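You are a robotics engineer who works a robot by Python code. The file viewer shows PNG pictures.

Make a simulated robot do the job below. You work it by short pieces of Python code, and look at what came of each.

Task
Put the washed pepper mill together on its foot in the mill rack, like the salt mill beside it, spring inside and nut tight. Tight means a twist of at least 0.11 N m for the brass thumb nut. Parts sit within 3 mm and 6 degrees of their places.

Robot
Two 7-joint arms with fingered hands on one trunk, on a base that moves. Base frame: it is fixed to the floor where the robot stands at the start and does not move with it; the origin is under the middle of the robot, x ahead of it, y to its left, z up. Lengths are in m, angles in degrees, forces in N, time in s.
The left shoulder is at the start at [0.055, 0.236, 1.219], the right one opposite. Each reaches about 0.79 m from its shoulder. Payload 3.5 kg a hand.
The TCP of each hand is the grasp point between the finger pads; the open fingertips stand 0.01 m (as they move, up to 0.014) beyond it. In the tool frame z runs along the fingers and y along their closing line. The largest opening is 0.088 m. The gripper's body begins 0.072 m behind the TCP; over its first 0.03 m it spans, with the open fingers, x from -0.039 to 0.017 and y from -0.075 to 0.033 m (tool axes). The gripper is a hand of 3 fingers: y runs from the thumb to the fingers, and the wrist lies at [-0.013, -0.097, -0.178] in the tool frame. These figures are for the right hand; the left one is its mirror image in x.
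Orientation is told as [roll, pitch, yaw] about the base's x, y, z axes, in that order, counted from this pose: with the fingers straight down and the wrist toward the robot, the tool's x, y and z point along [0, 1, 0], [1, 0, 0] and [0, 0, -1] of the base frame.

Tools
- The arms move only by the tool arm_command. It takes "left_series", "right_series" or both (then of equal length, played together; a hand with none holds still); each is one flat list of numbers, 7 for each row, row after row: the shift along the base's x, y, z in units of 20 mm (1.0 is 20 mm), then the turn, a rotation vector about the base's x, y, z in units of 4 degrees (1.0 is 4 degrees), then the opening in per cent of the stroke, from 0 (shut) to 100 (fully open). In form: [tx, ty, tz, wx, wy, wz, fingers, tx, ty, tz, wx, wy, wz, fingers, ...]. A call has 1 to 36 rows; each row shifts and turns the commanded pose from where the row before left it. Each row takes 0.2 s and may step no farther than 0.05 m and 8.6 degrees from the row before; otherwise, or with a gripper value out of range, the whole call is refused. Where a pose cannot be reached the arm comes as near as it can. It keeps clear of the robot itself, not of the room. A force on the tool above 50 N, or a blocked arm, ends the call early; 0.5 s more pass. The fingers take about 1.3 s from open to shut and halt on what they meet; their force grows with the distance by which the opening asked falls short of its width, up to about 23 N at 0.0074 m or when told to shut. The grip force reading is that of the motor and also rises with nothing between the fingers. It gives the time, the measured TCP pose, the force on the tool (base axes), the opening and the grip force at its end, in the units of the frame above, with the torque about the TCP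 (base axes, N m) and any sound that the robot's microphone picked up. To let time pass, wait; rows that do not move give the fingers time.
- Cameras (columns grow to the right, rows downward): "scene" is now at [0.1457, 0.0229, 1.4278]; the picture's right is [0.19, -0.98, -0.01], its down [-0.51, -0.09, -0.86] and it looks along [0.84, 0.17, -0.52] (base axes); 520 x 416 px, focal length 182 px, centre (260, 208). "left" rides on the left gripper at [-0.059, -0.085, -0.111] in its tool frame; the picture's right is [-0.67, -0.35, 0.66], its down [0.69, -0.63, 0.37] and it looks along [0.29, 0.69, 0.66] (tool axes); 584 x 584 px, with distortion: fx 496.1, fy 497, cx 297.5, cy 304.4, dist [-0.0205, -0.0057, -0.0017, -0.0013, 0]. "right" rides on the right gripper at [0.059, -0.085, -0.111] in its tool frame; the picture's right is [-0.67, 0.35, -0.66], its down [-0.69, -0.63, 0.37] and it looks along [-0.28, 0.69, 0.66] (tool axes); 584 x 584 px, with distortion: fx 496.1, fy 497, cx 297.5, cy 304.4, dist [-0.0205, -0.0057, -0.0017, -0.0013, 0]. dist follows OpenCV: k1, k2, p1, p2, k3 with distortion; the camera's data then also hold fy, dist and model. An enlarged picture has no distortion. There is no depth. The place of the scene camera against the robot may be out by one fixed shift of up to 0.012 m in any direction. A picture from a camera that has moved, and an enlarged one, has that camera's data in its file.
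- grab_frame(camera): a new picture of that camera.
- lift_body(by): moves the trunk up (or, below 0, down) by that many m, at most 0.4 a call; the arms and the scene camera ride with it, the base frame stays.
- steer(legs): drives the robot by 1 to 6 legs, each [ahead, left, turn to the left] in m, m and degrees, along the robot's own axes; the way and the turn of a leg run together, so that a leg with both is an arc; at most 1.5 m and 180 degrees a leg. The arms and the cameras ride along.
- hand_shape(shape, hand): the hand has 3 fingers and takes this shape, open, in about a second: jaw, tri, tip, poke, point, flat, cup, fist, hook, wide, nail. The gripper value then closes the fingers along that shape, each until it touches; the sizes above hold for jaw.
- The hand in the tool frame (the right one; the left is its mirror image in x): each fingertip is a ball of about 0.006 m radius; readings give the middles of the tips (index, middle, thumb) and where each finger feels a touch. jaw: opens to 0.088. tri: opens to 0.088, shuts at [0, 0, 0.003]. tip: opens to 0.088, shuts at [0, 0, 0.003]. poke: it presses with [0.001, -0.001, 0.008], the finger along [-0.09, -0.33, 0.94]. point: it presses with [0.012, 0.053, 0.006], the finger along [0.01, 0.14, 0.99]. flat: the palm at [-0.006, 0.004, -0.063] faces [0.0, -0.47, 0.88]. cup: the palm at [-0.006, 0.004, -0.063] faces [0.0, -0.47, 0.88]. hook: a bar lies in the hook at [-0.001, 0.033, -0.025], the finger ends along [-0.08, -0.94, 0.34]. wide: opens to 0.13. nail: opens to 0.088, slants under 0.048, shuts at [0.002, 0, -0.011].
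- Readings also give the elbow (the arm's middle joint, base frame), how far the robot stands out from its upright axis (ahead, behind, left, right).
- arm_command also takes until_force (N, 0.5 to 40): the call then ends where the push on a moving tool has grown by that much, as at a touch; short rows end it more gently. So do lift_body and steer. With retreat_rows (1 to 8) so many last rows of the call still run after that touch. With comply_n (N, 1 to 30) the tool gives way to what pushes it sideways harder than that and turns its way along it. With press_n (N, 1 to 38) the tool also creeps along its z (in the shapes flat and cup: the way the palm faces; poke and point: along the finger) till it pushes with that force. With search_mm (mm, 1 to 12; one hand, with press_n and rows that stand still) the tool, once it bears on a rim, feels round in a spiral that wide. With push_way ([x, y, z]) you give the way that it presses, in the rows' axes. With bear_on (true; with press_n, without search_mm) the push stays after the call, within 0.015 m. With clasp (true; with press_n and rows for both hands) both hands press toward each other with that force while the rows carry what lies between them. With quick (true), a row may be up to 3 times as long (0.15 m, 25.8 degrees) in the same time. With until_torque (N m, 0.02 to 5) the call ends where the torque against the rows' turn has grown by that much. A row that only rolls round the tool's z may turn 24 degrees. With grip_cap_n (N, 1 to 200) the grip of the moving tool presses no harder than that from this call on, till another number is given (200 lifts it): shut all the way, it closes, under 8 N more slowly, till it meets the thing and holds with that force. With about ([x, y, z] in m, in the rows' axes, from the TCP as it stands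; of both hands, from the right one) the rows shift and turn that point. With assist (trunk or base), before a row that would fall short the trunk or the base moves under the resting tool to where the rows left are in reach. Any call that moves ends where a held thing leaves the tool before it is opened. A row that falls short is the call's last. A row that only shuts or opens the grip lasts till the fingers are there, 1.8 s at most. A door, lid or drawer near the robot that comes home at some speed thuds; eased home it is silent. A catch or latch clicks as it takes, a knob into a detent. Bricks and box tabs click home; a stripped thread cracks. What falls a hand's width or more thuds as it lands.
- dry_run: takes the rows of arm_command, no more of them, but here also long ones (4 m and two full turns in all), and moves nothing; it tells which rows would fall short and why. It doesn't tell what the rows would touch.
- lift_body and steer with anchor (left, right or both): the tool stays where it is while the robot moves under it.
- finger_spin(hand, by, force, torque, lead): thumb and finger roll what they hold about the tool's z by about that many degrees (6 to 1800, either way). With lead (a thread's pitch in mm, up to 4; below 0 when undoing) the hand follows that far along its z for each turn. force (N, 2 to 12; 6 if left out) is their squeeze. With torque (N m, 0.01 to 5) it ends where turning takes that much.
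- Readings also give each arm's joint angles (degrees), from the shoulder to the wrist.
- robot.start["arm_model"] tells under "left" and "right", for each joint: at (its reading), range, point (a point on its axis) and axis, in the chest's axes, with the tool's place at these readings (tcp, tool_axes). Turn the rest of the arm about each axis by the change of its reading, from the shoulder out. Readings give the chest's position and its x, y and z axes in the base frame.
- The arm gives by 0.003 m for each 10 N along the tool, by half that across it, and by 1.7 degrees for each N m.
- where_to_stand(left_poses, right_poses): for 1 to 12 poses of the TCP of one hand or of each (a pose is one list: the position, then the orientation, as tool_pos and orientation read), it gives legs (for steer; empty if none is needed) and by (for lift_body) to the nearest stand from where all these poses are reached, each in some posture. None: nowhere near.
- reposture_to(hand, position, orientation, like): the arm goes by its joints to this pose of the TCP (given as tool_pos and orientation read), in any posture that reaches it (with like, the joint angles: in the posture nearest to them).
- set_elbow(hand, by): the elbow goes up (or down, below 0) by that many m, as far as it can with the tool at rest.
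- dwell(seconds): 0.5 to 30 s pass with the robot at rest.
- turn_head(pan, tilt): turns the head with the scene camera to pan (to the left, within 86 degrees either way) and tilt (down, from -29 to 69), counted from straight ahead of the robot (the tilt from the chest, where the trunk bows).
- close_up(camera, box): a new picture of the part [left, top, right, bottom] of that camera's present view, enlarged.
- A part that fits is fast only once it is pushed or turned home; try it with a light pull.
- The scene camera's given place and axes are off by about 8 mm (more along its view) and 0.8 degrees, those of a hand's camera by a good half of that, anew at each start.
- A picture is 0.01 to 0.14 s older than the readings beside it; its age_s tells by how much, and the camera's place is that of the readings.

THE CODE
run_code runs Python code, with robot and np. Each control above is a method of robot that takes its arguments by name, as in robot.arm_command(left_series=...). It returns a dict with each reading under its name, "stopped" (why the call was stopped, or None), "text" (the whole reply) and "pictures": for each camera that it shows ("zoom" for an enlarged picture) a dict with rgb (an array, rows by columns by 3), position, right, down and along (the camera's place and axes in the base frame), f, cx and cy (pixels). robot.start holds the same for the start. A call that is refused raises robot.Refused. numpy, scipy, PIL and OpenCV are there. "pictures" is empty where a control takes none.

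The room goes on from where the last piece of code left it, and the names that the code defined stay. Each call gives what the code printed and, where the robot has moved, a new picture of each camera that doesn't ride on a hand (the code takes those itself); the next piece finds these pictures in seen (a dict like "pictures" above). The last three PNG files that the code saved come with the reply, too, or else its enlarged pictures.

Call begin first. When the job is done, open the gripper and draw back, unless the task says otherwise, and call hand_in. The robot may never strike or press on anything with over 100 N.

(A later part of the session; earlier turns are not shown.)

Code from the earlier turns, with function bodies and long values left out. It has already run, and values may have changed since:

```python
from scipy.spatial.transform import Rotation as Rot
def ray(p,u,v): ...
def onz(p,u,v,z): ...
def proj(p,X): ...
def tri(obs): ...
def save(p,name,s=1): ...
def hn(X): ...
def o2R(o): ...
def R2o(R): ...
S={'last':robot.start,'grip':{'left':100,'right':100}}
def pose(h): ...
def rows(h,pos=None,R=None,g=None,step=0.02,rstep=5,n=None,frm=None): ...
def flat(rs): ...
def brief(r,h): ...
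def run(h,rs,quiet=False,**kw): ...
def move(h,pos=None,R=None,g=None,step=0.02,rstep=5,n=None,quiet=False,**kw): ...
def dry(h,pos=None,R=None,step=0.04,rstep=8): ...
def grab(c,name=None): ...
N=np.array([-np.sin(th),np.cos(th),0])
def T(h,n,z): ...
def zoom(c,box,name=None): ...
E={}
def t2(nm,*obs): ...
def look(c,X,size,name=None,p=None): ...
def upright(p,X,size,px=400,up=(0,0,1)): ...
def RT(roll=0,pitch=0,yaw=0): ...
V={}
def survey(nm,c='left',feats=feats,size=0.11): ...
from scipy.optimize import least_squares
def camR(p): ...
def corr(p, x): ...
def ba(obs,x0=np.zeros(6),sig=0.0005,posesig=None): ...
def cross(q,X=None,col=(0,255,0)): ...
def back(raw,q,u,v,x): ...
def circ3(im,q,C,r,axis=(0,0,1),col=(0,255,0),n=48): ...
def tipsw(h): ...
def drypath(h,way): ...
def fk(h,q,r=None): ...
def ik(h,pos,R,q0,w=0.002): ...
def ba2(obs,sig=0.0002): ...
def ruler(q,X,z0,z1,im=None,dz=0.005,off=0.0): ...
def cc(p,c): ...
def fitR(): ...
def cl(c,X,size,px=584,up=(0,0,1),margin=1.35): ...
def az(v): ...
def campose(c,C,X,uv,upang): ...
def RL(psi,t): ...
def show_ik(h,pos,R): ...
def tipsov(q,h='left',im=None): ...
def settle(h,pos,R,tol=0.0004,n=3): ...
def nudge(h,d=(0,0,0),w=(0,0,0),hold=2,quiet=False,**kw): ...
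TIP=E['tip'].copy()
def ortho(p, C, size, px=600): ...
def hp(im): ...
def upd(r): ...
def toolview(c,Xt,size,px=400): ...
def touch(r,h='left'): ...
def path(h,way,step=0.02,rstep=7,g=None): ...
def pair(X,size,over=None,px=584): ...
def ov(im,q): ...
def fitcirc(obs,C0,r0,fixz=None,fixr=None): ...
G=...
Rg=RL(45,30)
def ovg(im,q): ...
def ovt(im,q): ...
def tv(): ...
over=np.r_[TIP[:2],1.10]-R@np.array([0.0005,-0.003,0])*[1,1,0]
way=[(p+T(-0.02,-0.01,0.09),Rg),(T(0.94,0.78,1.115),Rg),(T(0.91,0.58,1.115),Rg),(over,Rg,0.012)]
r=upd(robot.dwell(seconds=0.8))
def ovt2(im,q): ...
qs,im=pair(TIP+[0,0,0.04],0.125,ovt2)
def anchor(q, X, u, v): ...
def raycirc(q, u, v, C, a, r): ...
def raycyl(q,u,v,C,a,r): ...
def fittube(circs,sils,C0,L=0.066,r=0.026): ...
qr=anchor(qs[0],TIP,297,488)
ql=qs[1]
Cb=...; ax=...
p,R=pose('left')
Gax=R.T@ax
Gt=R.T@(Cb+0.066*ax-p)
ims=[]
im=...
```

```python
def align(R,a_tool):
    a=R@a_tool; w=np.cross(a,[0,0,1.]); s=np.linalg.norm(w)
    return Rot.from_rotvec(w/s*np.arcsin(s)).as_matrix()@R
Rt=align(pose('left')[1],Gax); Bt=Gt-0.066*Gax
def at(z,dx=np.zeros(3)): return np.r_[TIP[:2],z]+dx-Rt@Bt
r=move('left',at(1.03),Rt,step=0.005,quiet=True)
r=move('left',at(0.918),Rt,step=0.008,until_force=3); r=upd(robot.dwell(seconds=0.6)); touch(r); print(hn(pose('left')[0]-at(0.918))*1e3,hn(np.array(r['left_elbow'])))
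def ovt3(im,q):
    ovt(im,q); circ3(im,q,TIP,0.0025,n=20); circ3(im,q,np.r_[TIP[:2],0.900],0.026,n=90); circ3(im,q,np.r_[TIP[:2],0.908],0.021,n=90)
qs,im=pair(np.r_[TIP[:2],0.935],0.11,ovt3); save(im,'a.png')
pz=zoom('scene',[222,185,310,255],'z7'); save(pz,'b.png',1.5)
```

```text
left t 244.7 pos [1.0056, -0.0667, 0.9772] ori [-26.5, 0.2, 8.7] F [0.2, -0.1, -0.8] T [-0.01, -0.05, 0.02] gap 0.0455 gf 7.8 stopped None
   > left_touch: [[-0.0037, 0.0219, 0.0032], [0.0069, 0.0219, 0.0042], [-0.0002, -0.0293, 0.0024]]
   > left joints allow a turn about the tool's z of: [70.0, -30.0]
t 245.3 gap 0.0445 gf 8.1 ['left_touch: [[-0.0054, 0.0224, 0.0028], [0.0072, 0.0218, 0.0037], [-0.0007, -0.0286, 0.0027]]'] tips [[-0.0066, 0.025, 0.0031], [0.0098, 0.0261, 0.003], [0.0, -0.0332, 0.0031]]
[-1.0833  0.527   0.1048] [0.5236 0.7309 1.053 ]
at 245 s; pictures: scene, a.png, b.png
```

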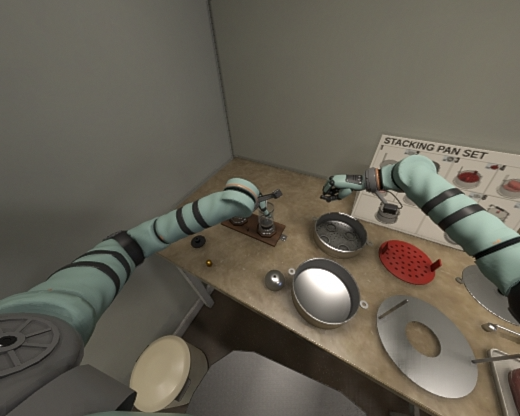

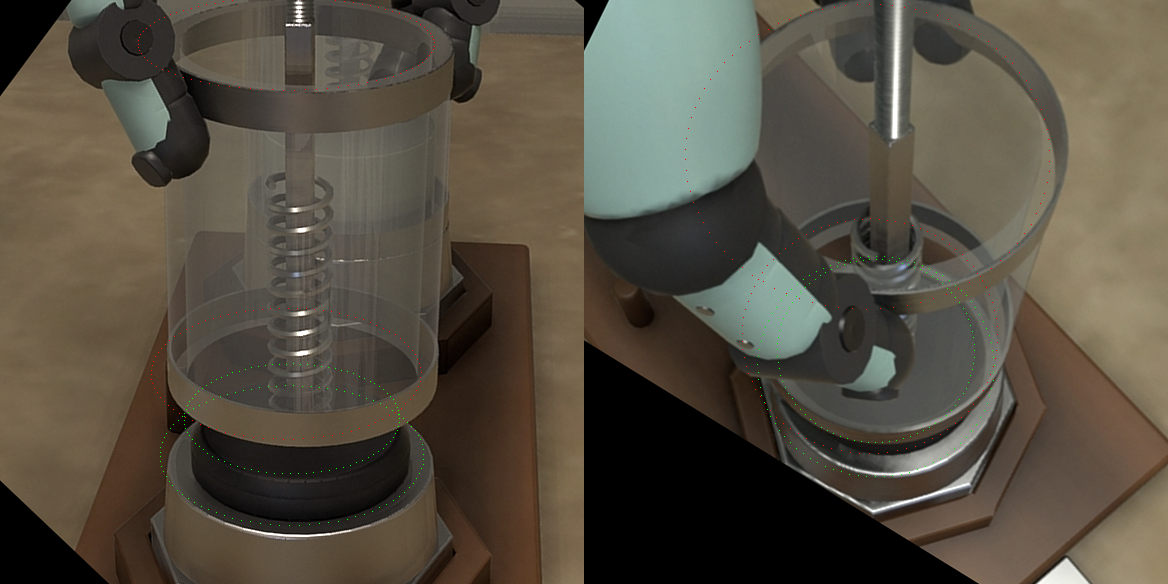

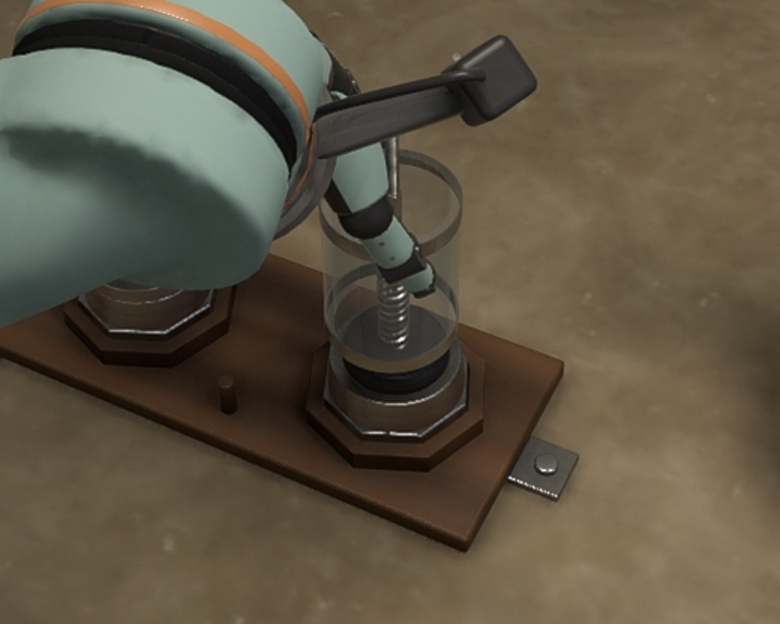

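```python
p,R=pose('left')
r=move('left',p+T(0,-0.0005,-0.024),step=0.002,until_force=3); r=upd(robot.dwell(seconds=0.6)); touch(r); print(r['left_mean force'])
p,R=pose('left'); print('bottom',hn(p+R@Bt))
qs,im=pair(np.r_[TIP[:2],0.935],0.11); save(im,'a.png')
```

```text
left t 248.4 pos [1.0051, -0.0675, 0.9597] ori [-26.5, 0.2, 8.7] F [0.5, 0.6, 0.9] T [-0.01, -0.01, 0.0] gap 0.0443 gf 8.1 stopped stopped in row 13 (left hand): the force on the tool changed by as much as was asked; the commanded pose now lies on the row's line, as far along as the tool got
   > left_touch: [[-0.0045, 0.0218, 0.0025], [0.008, 0.0213, 0.0043], [-0.0007, -0.0281, 0.0029]]
   > left joints allow a turn about the tool's z of: [80.0, -40.0]
   > stopped in row 13 (left hand): the force on the tool changed by as much as was asked; the commanded pose now lies on the row's line, as far along as the tool got
t 249.0 gap 0.0443 gf 7.5 ['left_touch: [[-0.0035, 0.0212, 0.0031], [0.0081, 0.0202, 0.0044], [-0.0011, -0.0287, 0.0027]]'] tips [[-0.0048, 0.0248, 0.003], [0.0104, 0.0263, 0.005], [0.0004, -0.033, 0.0028]]
[-0.22, -0.37, 0.84]
bottom [0.8498 0.5329 0.9005]
at 249 s; pictures: scene, a.png
```

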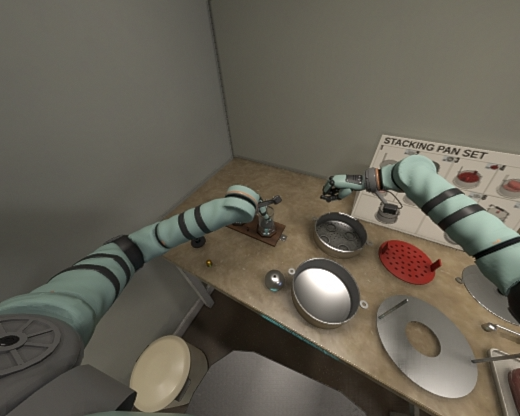

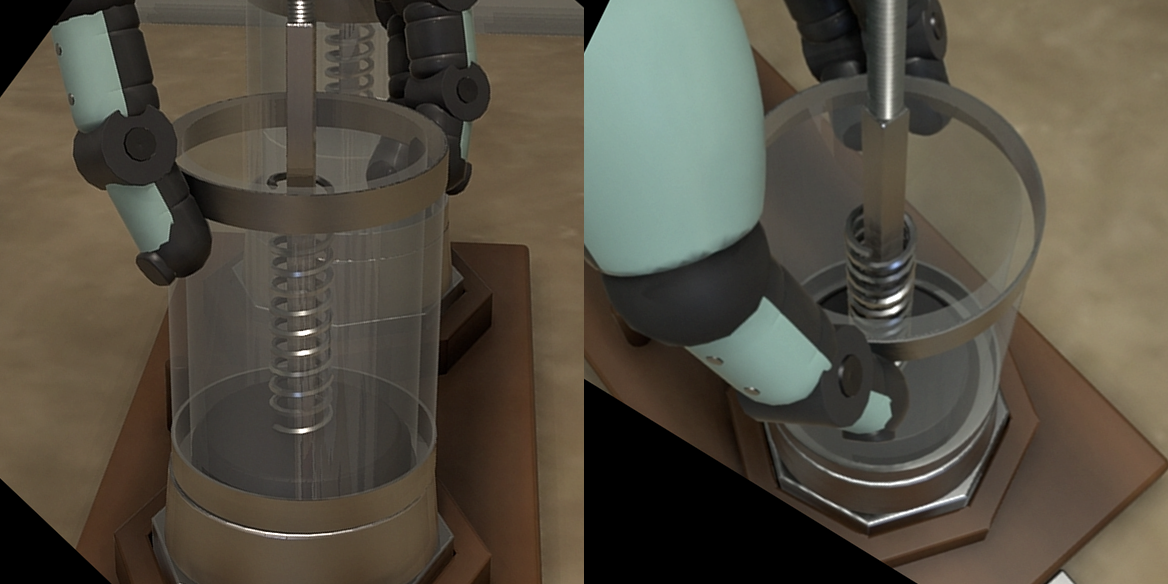

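```python
r=run('left',[[0]*6+[74]]*2); p,R=pose('left')
r=move('left',p+[0,0,0.11],step=0.012,until_force=6)
q=cl('right',np.r_[TIP[:2],0.95],0.17,700); save(np.clip(q['rgb']*1.2,0,255).astype('u1'),'a.png')
way=[(T(0.80,0.56,1.11),RL(30,15)),(T(0.70,0.70,1.08),RT(0,20,0)),(T(0.685,0.72,0.97),RT(0,15,0))]
drypath('left',way)
```

```text
left t 250.4 pos [1.0051, -0.0674, 0.9593] ori [-26.5, 0.2, 8.7] F [0.1, -0.2, 0.3] T [-0.01, 0.02, -0.03] gap 0.066 gf 0.0 stopped None
   > left joints allow a turn about the tool's z of: [80.0, -40.0]
left t 255.2 pos [1.0069, -0.0676, 1.068] ori [-26.5, 0.2, 8.7] F [0.0, 0.0, 1.1] T [0.02, -0.02, -0.01] gap 0.0661 gf 0.0 stopped None
   > left joints allow a turn about the tool's z of: [330.0, -20.0]
[1, 4, 6] every row is in reach
left
at 255 s; pictures: scene, a.png
```

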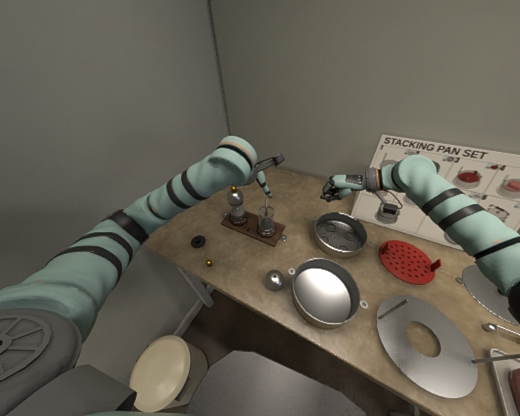

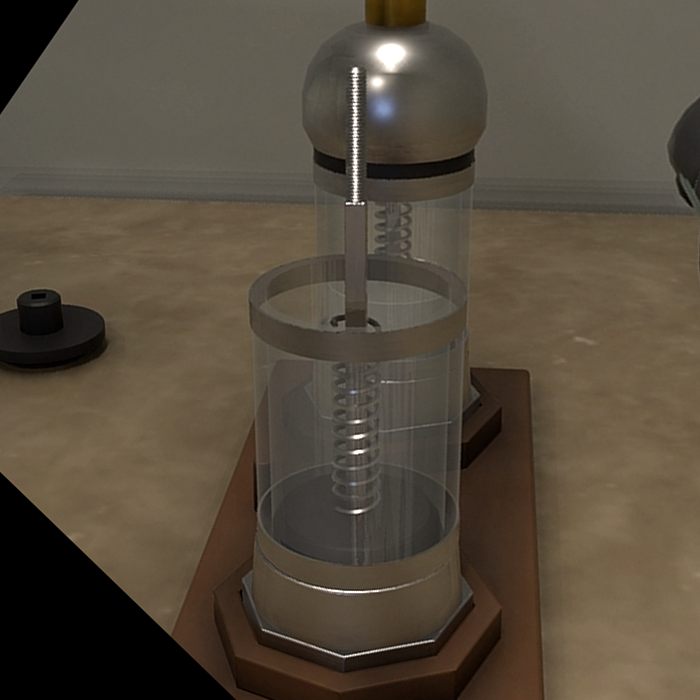

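```python
D=E['dischole'].copy(); Rd=RL(40,0)
for z in (0.95,0.882): show_ik('left',np.r_[D[:2],z],Rd)
for z in (1.06,0.985): show_ik('left',np.r_[TIP[:2],z],RL(23.5,0))
way=[(T(0.79,0.56,1.10),RL(40,10)),(T(0.72,0.69,1.07),Rd),(np.r_[D[:2],0.925],Rd,0.015)]
drypath('left',[w[:2] for w in way])
upd(robot.hand_shape(shape='tri',hand='left')); S['grip']['left']=42
r=run('left',path('left',way)); r=upd(robot.dwell(seconds=0.8)); print(r['left_joint angles'],hn(np.array(r['left_elbow'])),r['left_fingertips'])
pz=cc(look('left',D,0.08),'left'); im=np.clip(ortho(pz,D,0.04,800)*2.2,0,255).astype('u1'); save(im,'a.png'); save(grab('left'),'b.png')
```

```text
[0.6996 0.7253 0.95  ] [  11.   75.  -16.  128.   67. -101.  109.] 0.0 elbow [0.3709 0.8208 1.1268] wrist [0.6172 0.6728 1.1278]
[0.6996 0.7253 0.882 ] [ 15.  76. -34. 123.  53. -87. 112.] 0.0 elbow [0.3808 0.8209 1.1288] wrist [0.6172 0.6728 1.0598]
[0.8512 0.5337 1.06  ] [  60.   44.  -37.  109.   86. -132.  116.] 0.0 elbow [0.593  0.7131 1.1239] wrist [0.7573 0.5067 1.2378]
[0.8512 0.5337 0.985 ] [  53.   43.  -42.  108.   71. -119.  110.] 0.0 elbow [0.5729 0.7138 1.0875] wrist [0.7573 0.5067 1.1628]
[1, 3, 5] every row is in reach
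left 
left t 261.2 pos [0.9918, 0.1777, 0.9237] ori [0.2, 0.3, 4.1] F [0.7, 0.3, -0.5] T [-0.03, -0.01, 0.0] gap 0.0368 gf 0.0 stopped None
   > left joints allow a turn about the tool's z of: [310.0, -40.0]
[7.7, 66.8, -13.9, 126.7, 61.9, -102.6, 105.2] [0.3615 0.806  1.0857] [[-0.0066, 0.0232, 0.0028], [0.007, 0.0241, 0.0029], [-0.0007, -0.0251, 0.0025]]
at 262 s; pictures: scene, a.png, b.png
```

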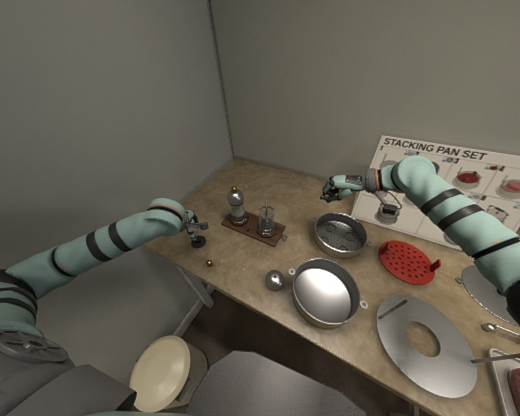

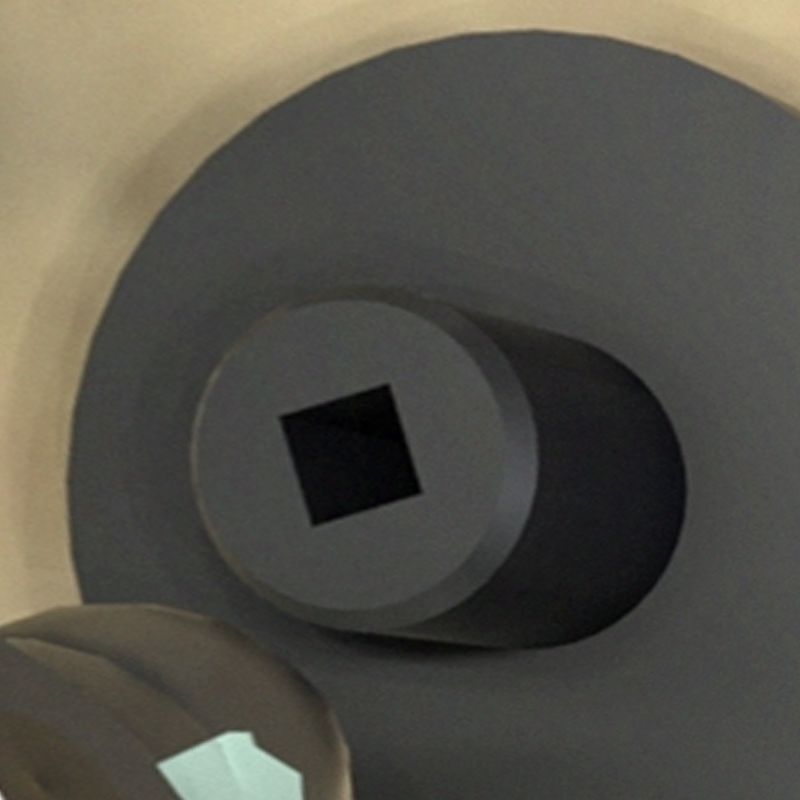

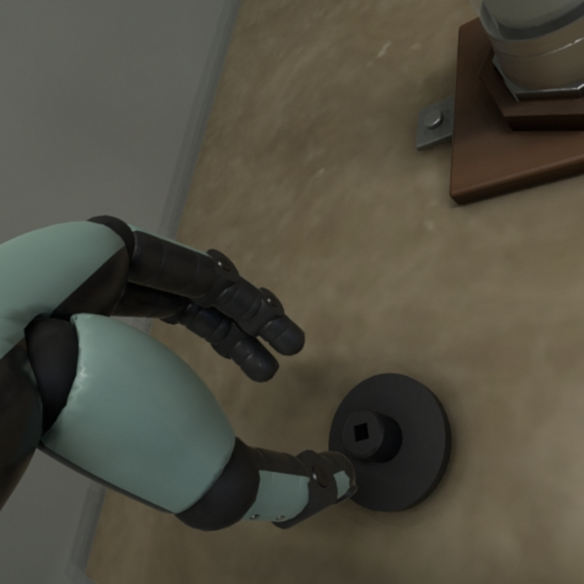

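```python
D=T(0.6970,0.7273,0.8844)
S['grip']['left']=33
r=move('left',np.r_[D[:2],0.893],Rd,step=0.008,quiet=True)
r=move('left',np.r_[D[:2],0.875],Rd,step=0.002,until_force=2.5); print(hn(pose('left')[0]))
nudge('left',T(0,0,0.0012))
q=cl('left',D,0.06); im=np.clip(q['rgb']*1.8,0,255).astype('u1'); tipsov(q,im=im); circ3(im,q,D,0.008,col=(255,0,0)); save(im,'a.png'); print(S['last']['left_fingertips'])
```

```text
left t 265.7 pos [0.9921, 0.1781, 0.8809] ori [0.1, 0.0, 4.2] F [0.0, -0.1, 0.3] T [0.01, 0.03, 0.02] gap 0.03 gf 0.0 stopped stopped in row 10 (left hand): the force on the tool changed by as much as was asked; the commanded pose now lies on the row's line, as far along as the tool got
   > left_touch: [-, -, [-0.0026, -0.0239, 0.0102]]
   > left joints allow a turn about the tool's z of: [300.0, -40.0]
   > stopped in row 10 (left hand): the force on the tool changed by as much as was asked; the commanded pose now lies on the row's line, as far along as the tool got
[0.6979 0.7272 0.8809]
asked [0.  0.  1.2] went [ 0.4772 -1.5074  1.    ] rot [0. 0. 0.] at [0.6984 0.7257 0.8819] None
[[-0.0071, 0.0201, 0.0031], [0.0067, 0.0202, 0.0034], [0.0003, -0.022, 0.0024]]
at 266 s; pictures: scene, a.png
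```

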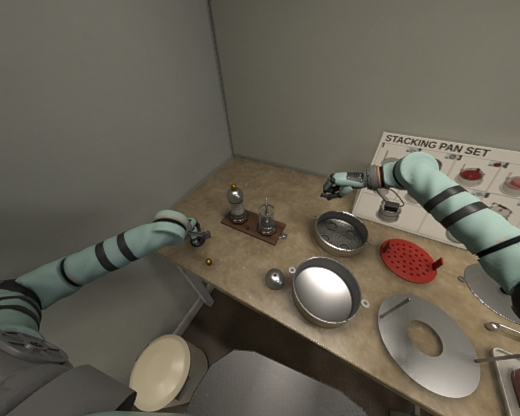

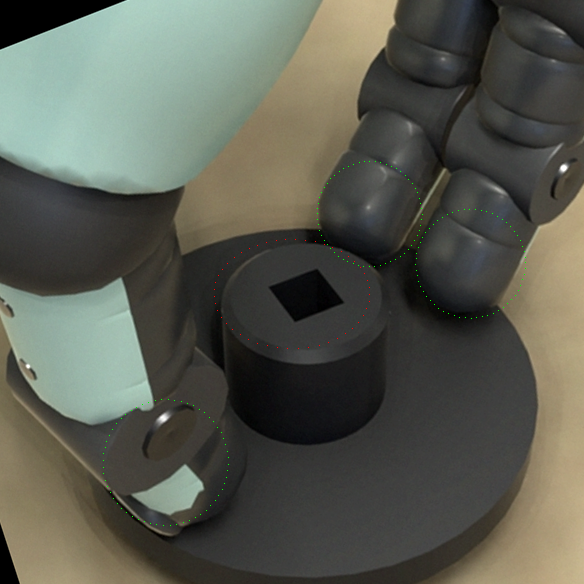

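```python
nudge('left',T(0,0.0006,-0.0004))
r=run('left',[[0]*6+[0]]*3,grip_cap_n=7); r=upd(robot.dwell(seconds=0.8)); touch(r)
def dv(): return np.clip(toolview('left',[0,0,0.004],0.065)['rgb']*1.7,0,255).astype('u1')
ims=[dv()]; p,R=pose('left'); pd0=(p,R)
r=move('left',p+[0,0,0.007],step=0.003); touch(r); ims.append(dv())
r=upd(robot.dwell(seconds=5)); touch(r); ims.append(dv())
save(np.hstack(ims),'a.png')
```

```text
asked [ 0.   0.6 -0.4] went [-0.1017  2.5218 -2.3   ] rot [0. 0. 0.] at [0.6983 0.7282 0.8796] None
left t 268.8 pos [0.993, 0.1787, 0.8797] ori [0.1, 0.0, 4.2] F [-1.0, -0.2, -0.1] T [-0.02, 0.0, -0.05] gap 0.0111 gf 5.1 stopped None
   > left_touch: [[-0.0054, 0.008, 0.0028], [0.0048, 0.0077, 0.0029], [-0.0008, -0.0088, 0.003]]
   > left joints allow a turn about the tool's z of: [300.0, -40.0]
t 269.6 gap 0.0122 gf 5.6 ['left_touch: [[-0.0051, 0.008, 0.0032], [0.0051, 0.0085, 0.0028], [-0.0014, -0.0082, 0.0018]]'] tips [[-0.0072, 0.0121, 0.0036], [0.0072, 0.0101, 0.0031], [-0.0008, -0.0132, 0.0018]]
left t 270.6 pos [0.992, 0.1789, 0.8871] ori [0.1, 0.0, 4.2] F [-0.3, -0.1, -0.7] T [0.03, 0.01, -0.02] gap 0.0125 gf 4.5 stopped None
   > left_touch: [[-0.0043, 0.0077, 0.0027], [0.0046, 0.0064, 0.003], [-0.001, -0.0074, 0.0023]]
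   > left joints allow a turn about the tool's z of: [300.0, -40.0]
t 270.6 gap 0.0125 gf 4.5 ['left_touch: [[-0.0043, 0.0077, 0.0027], [0.0046, 0.0064, 0.003], [-0.001, -0.0074, 0.0023]]'] tips [[-0.0076, 0.0117, 0.0034], [0.0078, 0.0111, 0.004], [-0.0008, -0.0132, 0.0018]]
t 275.6 gap 0.0109 gf 6.5 ['left_touch: [[-0.0047, 0.0078, 0.0033], [0.0055, 0.0067, 0.0028], [-0.0003, -0.0088, 0.0028]]'] tips [[-0.0077, 0.0115, 0.0028], [0.0083, 0.0103, 0.003], [-0.0001, -0.0125, 0.0028]]
at 276 s; pictures: scene, a.png
```

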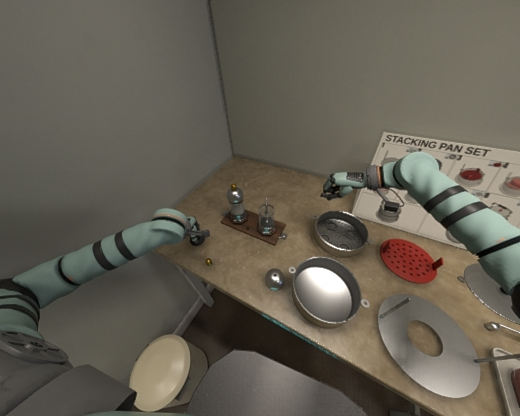

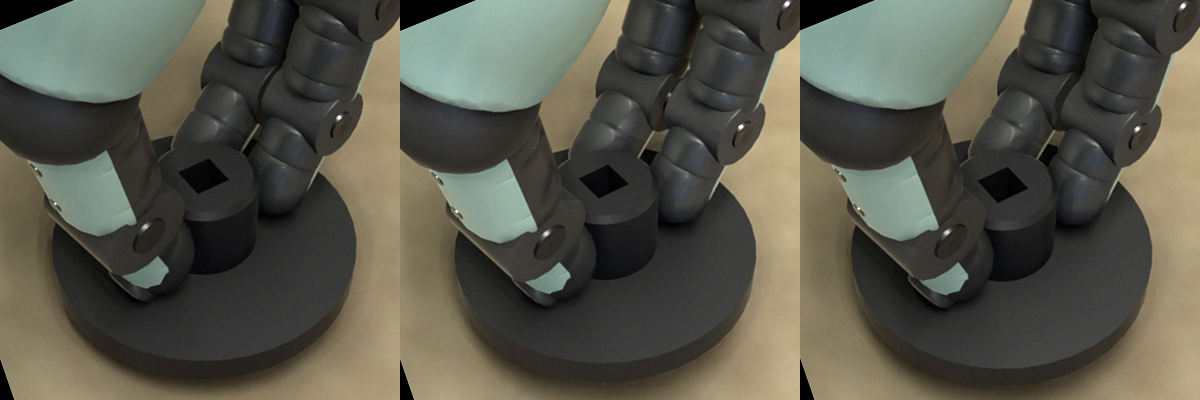

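```python
Rd2=RL(23.3,0); p,R=pose('left')
hov=np.r_[TIP[:2],1.047]
way=[(np.r_[p[:2],0.98],Rd),(T(0.74,0.60,1.07),RL(30,0)),(T(0.83,0.54,1.065),Rd2),(hov,Rd2,0.008)]
r=run('left',path('left',way,step=0.022)+[[0]*6+[0]]*3); touch(r); print(hn(pose('left')[0]-hov)*1e3)
p,R=pose('left')
qr=cl('right',TIP+[0,0,0.012],0.075,700); ql=cl('left',p-[0,0,0.012],0.075,700); qh=cl('left',p+[0,0,0.004],0.025,600)
ims=[]
for q in (qr,ql):
    im=np.clip(q['rgb']*1.6,0,255).astype('u1'); circ3(im,q,TIP,0.0025,n=20); circ3(im,q,np.r_[TIP[:2],0.966],0.026,n=90); circ3(im,q,p+[0,0,-0.010],0.026,n=90,col=(255,0,0)); ims.append(im)
save(np.hstack(ims),'a.png'); save(np.clip(qh['rgb']*2.2,0,255).astype('u1'),'b.png')
save(zoom('scene',[222,175,310,245],'z8'),'c.png',1.5)
```

```text
left t 280.8 pos [1.002, -0.0697, 1.0489] ori [-0.3, 0.1, -12.5] F [0.0, -0.2, -0.2] T [-0.01, 0.02, 0.03] gap 0.0115 gf 4.9 stopped None
   > left_touch: [[-0.0052, 0.0084, 0.003], [0.004, 0.0067, 0.0033], [0.0008, -0.0086, 0.0028]]
   > left joints allow a turn about the tool's z of: [150.0, -40.0]
t 280.8 gap 0.0115 gf 4.9 ['left_touch: [[-0.0052, 0.0084, 0.003], [0.004, 0.0067, 0.0033], [0.0008, -0.0086, 0.0028]]'] tips [[-0.0077, 0.0115, 0.0028], [0.0067, 0.0101, 0.0033], [-0.0001, -0.0125, 0.0028]]
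[ 0.3997 -1.0868  1.9   ]
at 281 s; pictures: scene, a.png, b.png, c.png
```

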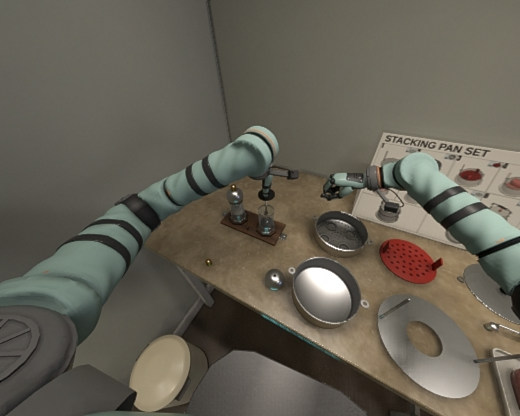

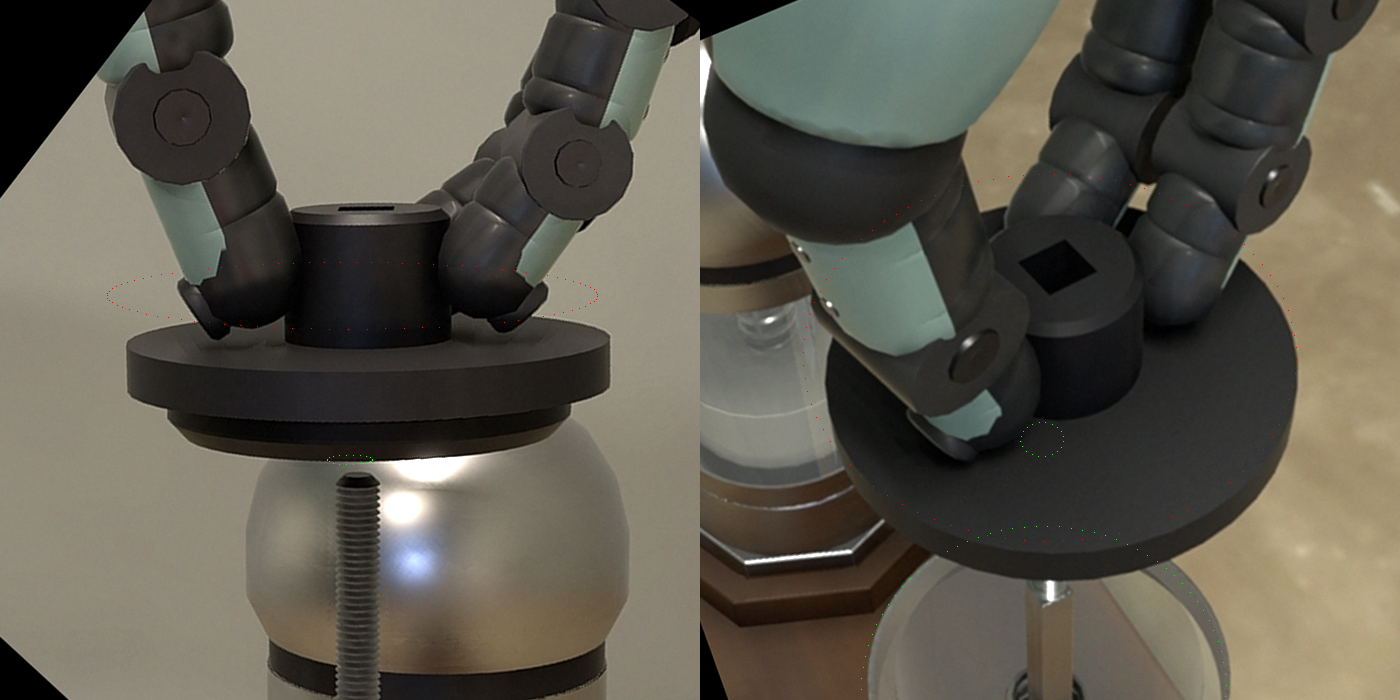

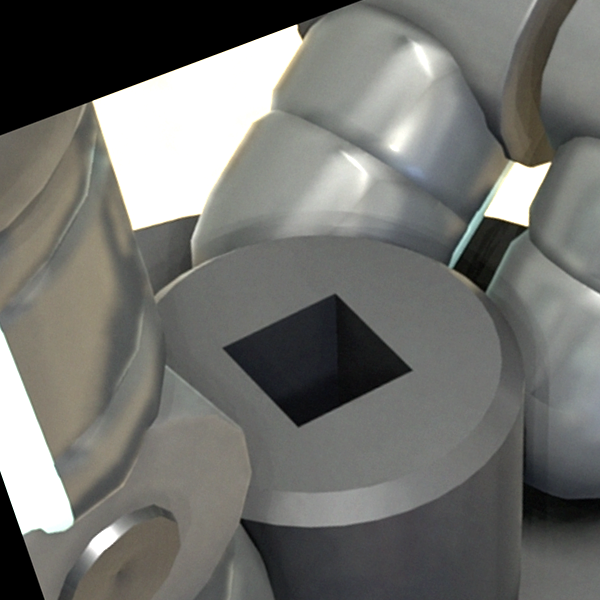

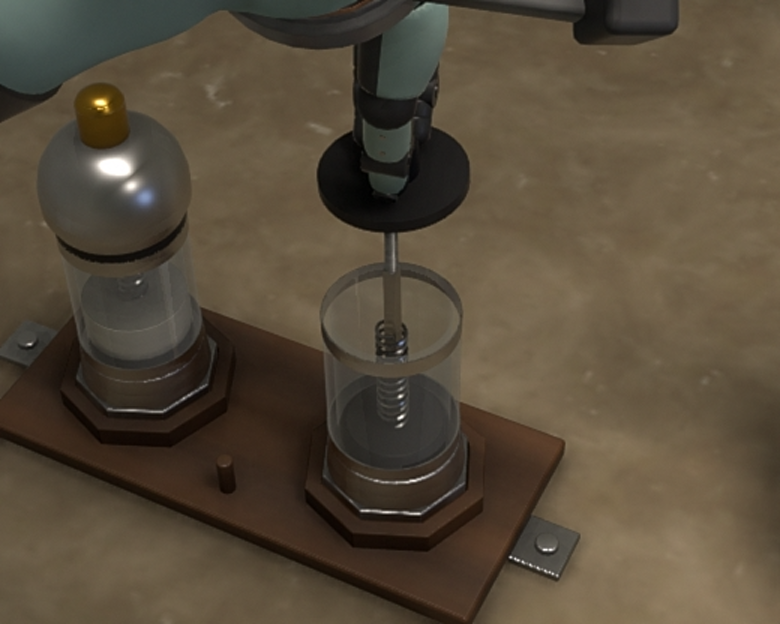

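```python
p,R=pose('left')
def holeang(q,pts,z):
    cs=np.array([onz(q,u,v,z) for u,v in pts]); a=[(az(cs[(i+1)%4]-cs[i])+45)%90-45 for i in range(4)]
    print('hole az',np.round(a,1),'side',[round(np.linalg.norm(cs[(i+1)%4]-cs[i])*1e3,2) for i in range(4)],'centre',hn(cs.mean(0))); return np.mean(a)
ha=holeang(qh,[(223,348),(336,293),(413,370),(299,428)],p[2]+0.003)
good=p+T(-0.00125,0.00055,0); print('aim',hn(good))
r=run('left',[list(T(-0.00125,0.00055,-0.0035)/2/0.02)+[0,0,-ha/2/4,0]]*2+[[0]*7]*2,quiet=True); print(hn(pose('left')[0]-good)*1e3,r['left_orientation'])
def three():
    qr=cl('right',TIP+[0,0,0.004],0.06,600); ql=cl('left',TIP+[0,0,0.006],0.075,600)
    pz=zoom('scene',[240,178,295,222]); 
    im=np.hstack([np.clip(q['rgb']*1.6,0,255).astype('u1') for q in (qr,ql)]); save(im,'a.png'); save(np.clip(pz['rgb']*1.4,0,255).astype('u1'),'b.png',1.5); return qr,ql,pz
q3=three()
```

```text
hole az [5.6 5.2 5.9 5.1] side [np.float64(5.75), np.float64(5.55), np.float64(5.75), np.float64(5.58)] centre [0.851  0.53   1.0519]
aim [0.8504 0.5331 1.0489]
[ 0.5004  0.1415 -4.6   ] [-0.4, 0.3, -18.0]
at 282 s; pictures: scene, a.png, b.png
```

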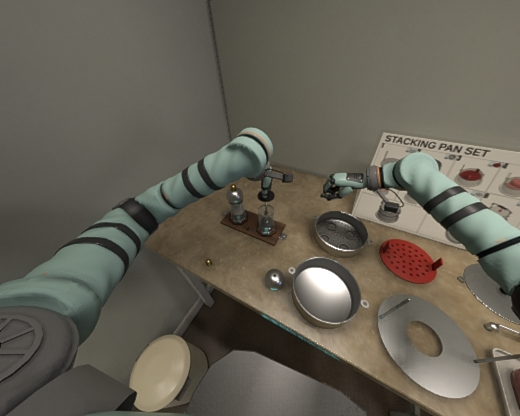

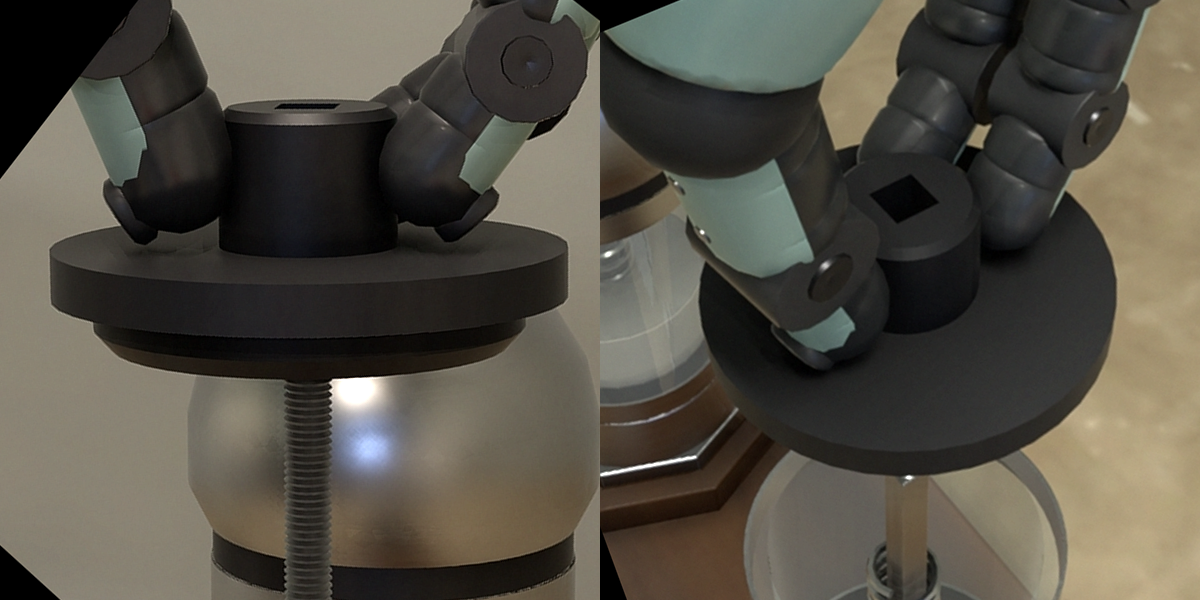

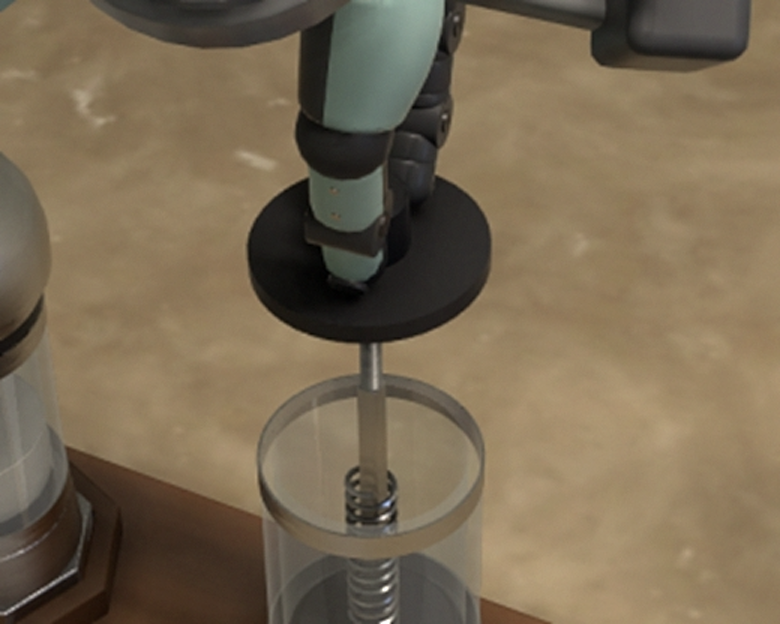

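```python
r=run('left',[[0,0,-0.0015/0.02,0,0,0,0]]*8+[[0,0,-0.003/0.02,0,0,0,0]]*6,until_force=2.5); touch(r); print(hn(pose('left')[0]-good)*1e3,hn(pose('left')[0]))
p,R=pose('left')
qr=cl('right',p-[0,0,0.012],0.075,600); qh=cl('left',p+[0,0,0.003],0.025,600)
save(np.hstack([np.clip(qr['rgb']*1.6,0,255).astype('u1'),np.clip(qh['rgb']*2,0,255).astype('u1')]),'a.png')
```

```text
left t 285.3 pos [1.0011, -0.0681, 1.0145] ori [-0.4, 0.3, -18.0] F [0.3, -0.4, 0.0] T [0.01, 0.0, 0.03] gap 0.0118 gf 4.9 stopped None
   > left_touch: [[-0.0046, 0.0082, 0.0028], [0.0051, 0.0069, 0.0027], [-0.0016, -0.0097, 0.0038]]
   > left joints allow a turn about the tool's z of: [150.0, -40.0]
t 285.3 gap 0.0118 gf 4.9 ['left_touch: [[-0.0046, 0.0082, 0.0028], [0.0051, 0.0069, 0.0027], [-0.0016, -0.0097, 0.0038]]'] tips [[-0.0069, 0.0125, 0.0024], [0.0067, 0.0101, 0.0033], [-0.0013, -0.013, 0.003]]
[ -0.4186   0.2154 -34.4   ] [0.8499 0.5333 1.0145]
at 285 s; pictures: scene, a.png
```

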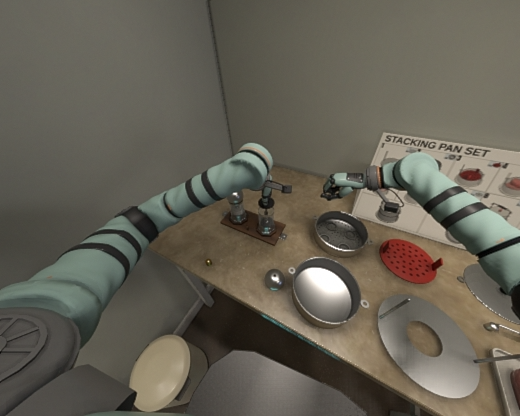

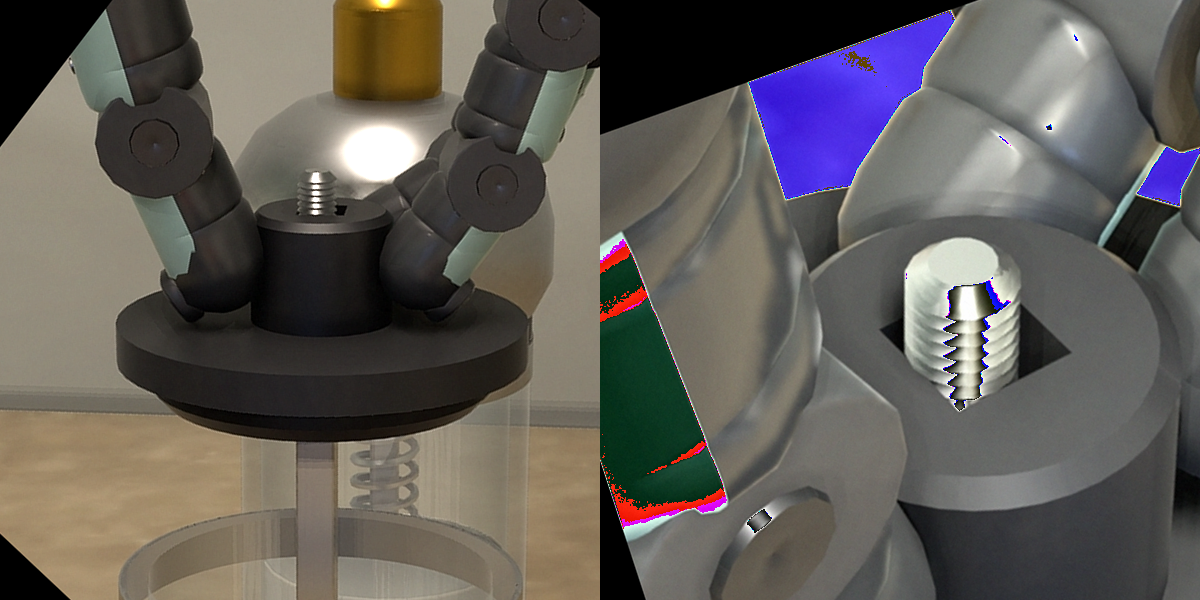

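```python
r=run('left',[[0,0,-0.0015/0.02,0,0,0,0]]*6+[[0,0,-0.003/0.02,0,0,0,0]]*5+[[0,0,-0.0015/0.02,0,0,0,0]]*8,until_force=3); r=upd(robot.dwell(seconds=0.6)); touch(r); print(r['left_mean force'],hn(pose('left')[0]))
def br(q,k=1.5): return np.clip(q['rgb'].astype(float)*k,0,255).astype('u1')
p,R=pose('left')
qr=cl('right',p-[0,0,0.012],0.09,600); qh=cl('left',p-[0,0,0.005],0.08,600)
save(np.hstack([br(qr),br(qh)]),'a.png')
```

```text
left t 289.5 pos [1.0012, -0.0678, 0.9835] ori [-0.4, 0.3, -18.0] F [0.6, -0.3, 1.4] T [0.02, -0.01, 0.01] gap 0.0129 gf 6.1 stopped stopped in row 19 (left hand): the force on the tool changed by as much as was asked; the commanded pose now lies on the row's line, as far along as the tool got
   > left_touch: [[-0.0054, 0.008, 0.0027], [0.005, 0.0071, 0.0047], [0.0003, -0.0089, 0.002]]
   > left joints allow a turn about the tool's z of: [160.0, -40.0]
   > stopped in row 19 (left hand): the force on the tool changed by as much as was asked; the commanded pose now lies on the row's line, as far along as the tool got
t 290.1 gap 0.0129 gf 6.3 ['left_touch: [[-0.0049, 0.0084, 0.0028], [0.0049, 0.0067, 0.0048], [-0.0008, -0.0096, 0.0016]]'] tips [[-0.0069, 0.0125, 0.0024], [0.0067, 0.0101, 0.0033], [-0.0011, -0.0134, 0.0028]]
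[0.3, 0.0, 1.0] [0.8498 0.5336 0.9835]
at 290 s; pictures: scene, a.png
```

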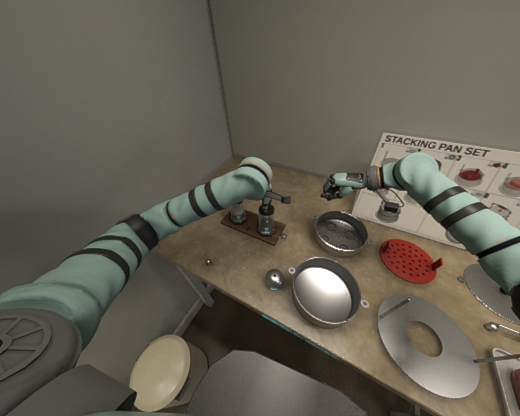

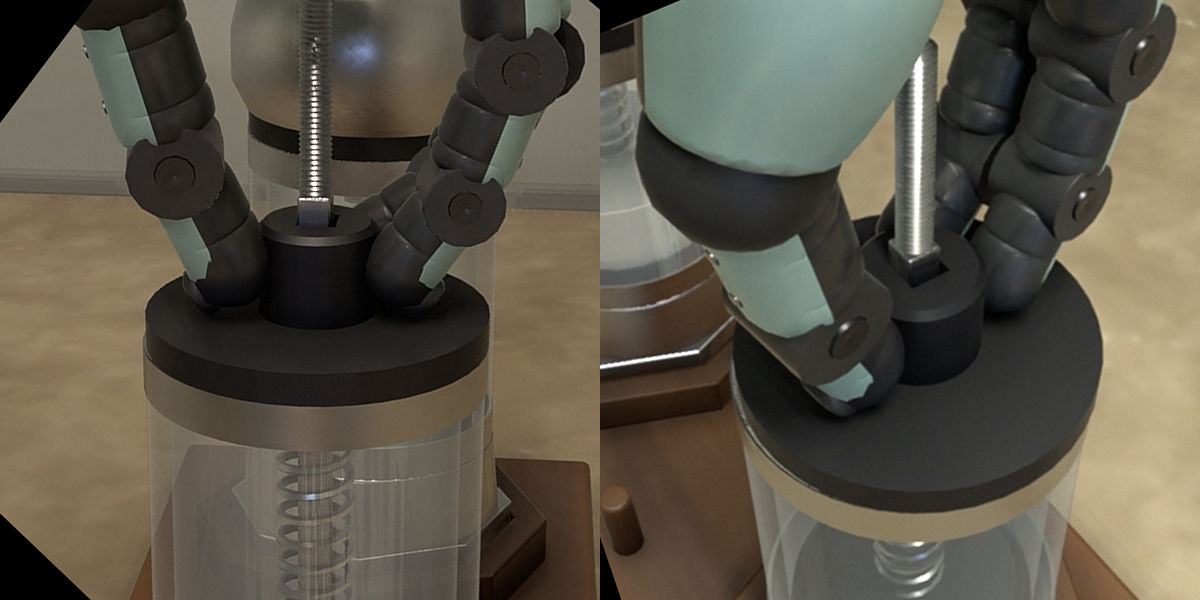

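```python
r=run('left',[[0]*6+[40]]*2,quiet=True); p,R=pose('left')
r=move('left',p+[0,0,0.08],step=0.012,until_force=6,quiet=True)
q=cl('right',np.r_[TIP[:2],0.95],0.17,700); save(br(q,1.2),'a.png')
DM=T(0.691,0.433,0.8983); Rm=RL(5,0)
way=[(T(0.78,0.50,1.07),RL(12,0)),(np.r_[DM[:2],1.02],Rm),(np.r_[DM[:2],0.95],Rm,0.015)]
drypath('left',[w[:2] for w in way]+[(np.r_[DM[:2],0.876],Rm)])
r=run('left',path('left',way,g=100)); r=upd(robot.dwell(seconds=0.8)); print(r['left_joint angles'],hn(np.array(r['left_elbow'])),r['left_fingertips'])
qm=cl('left',DM-[0,0,0.015],0.09,700); im=br(qm,1.2); circ3(im,qm,DM,0.004,col=(255,0,0)); save(im,'b.png'); save(grab('left'),'c.png')
```

```text
[1, 3, 4, 5] every row is in reach
left 
left t 298.8 pos [0.8121, -0.0565, 0.9487] ori [0.1, -0.2, -31.3] F [0.0, -0.2, 0.8] T [0.0, 0.0, 0.0] gap 0.0822 gf 0.0 stopped None
   > left joints allow a turn about the tool's z of: [330.0, -10.0]
[47.7, 42.2, -58.5, 140.2, 73.5, -133.9, 130.7] [0.5569 0.7116 1.0544] [[-0.0087, 0.0481, 0.0018], [0.0066, 0.049, 0.0029], [0.0001, -0.0493, 0.0005]]
at 300 s; pictures: scene, a.png, b.png, c.png
```

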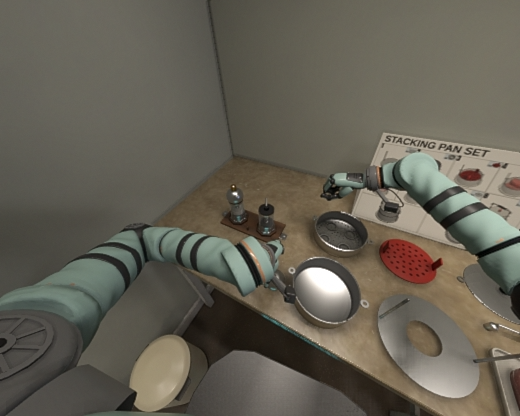

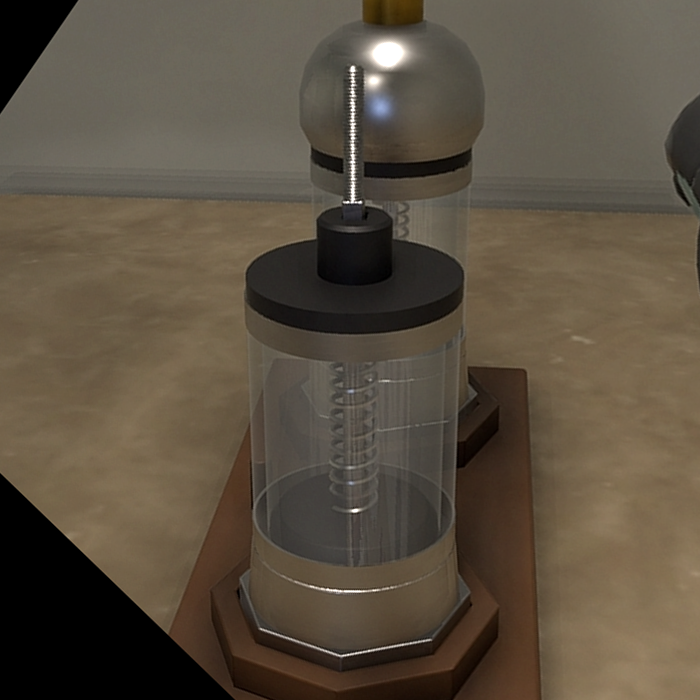

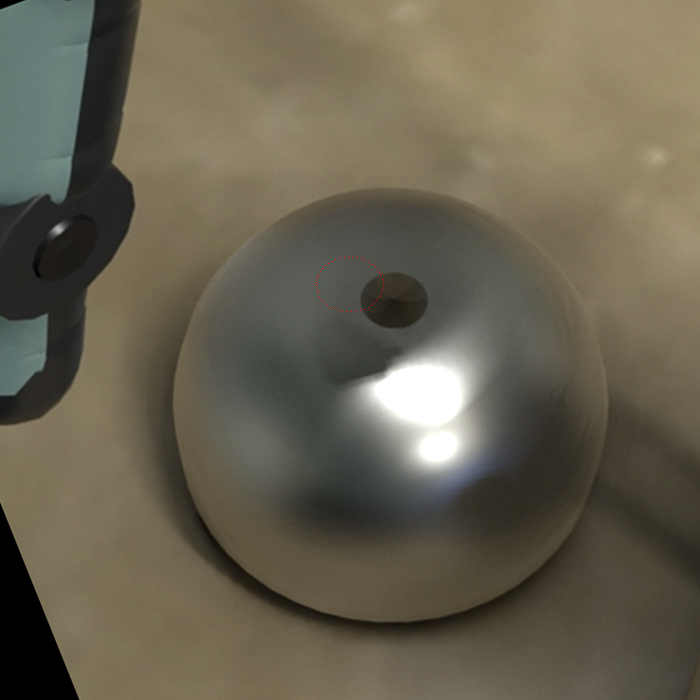

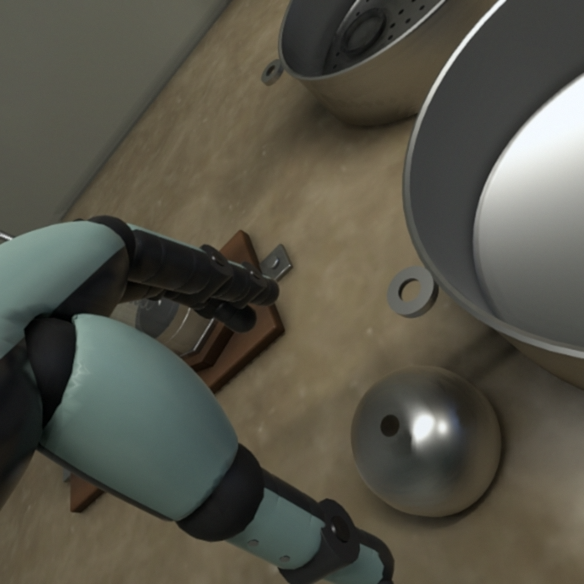

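```python
DM=onz(qm,394,300,0.8983); print('dome',hn(DM),'dia',(608-173)/700*0.09)
pl=cc(grab('left'),'left'); X,res=tri([(pl,412,291),(cc(V['r0']['full'],'right'),127,435)]); print('ring',hn(X),res)
ctr=np.r_[DM[:2],0.8765]-Rm@np.array([0,0,0])
if DM@N-X@N>0.036:
    r=move('left',ctr+[0,0,0.03],Rm,step=0.008,until_force=4,quiet=True)
    if not r['stopped']: r=move('left',ctr,Rm,step=0.004,until_force=3)
    print(r['stopped'],hn(pose('left')[0]-ctr)*1e3,r['left_joint angles'],hn(np.array(r['left_elbow'])))
q=cl('left',DM-[0,0,0.02],0.12,700); im=br(q,1.2); tipsov(q,im=im); circ3(im,q,DM,0.004,col=(255,0,0)); circ3(im,q,DM-[0,0,0.023],0.029,col=(255,0,0)); save(im,'a.png')
```

```text
dome [0.6929 0.4275 0.8983] dia 0.055928571428571425
ring [0.7211 0.3906 0.9144] [9.432365103873532e-05, 9.432365103870801e-05]
left t 303.9 pos [0.8115, -0.0614, 0.8763] ori [0.0, 0.1, -30.8] F [0.1, -0.9, -0.7] T [-0.02, -0.04, -0.01] gap 0.0822 gf 0.0 stopped None
   > left joints allow a turn about the tool's z of: [320.0, -50.0]
None [-0.2557 -0.1721 -0.2   ] [40.9, 40.7, -65.9, 132.1, 52.3, -117.8, 120.6] [0.525  0.7054 1.0247]
at 304 s; pictures: scene, a.png
```

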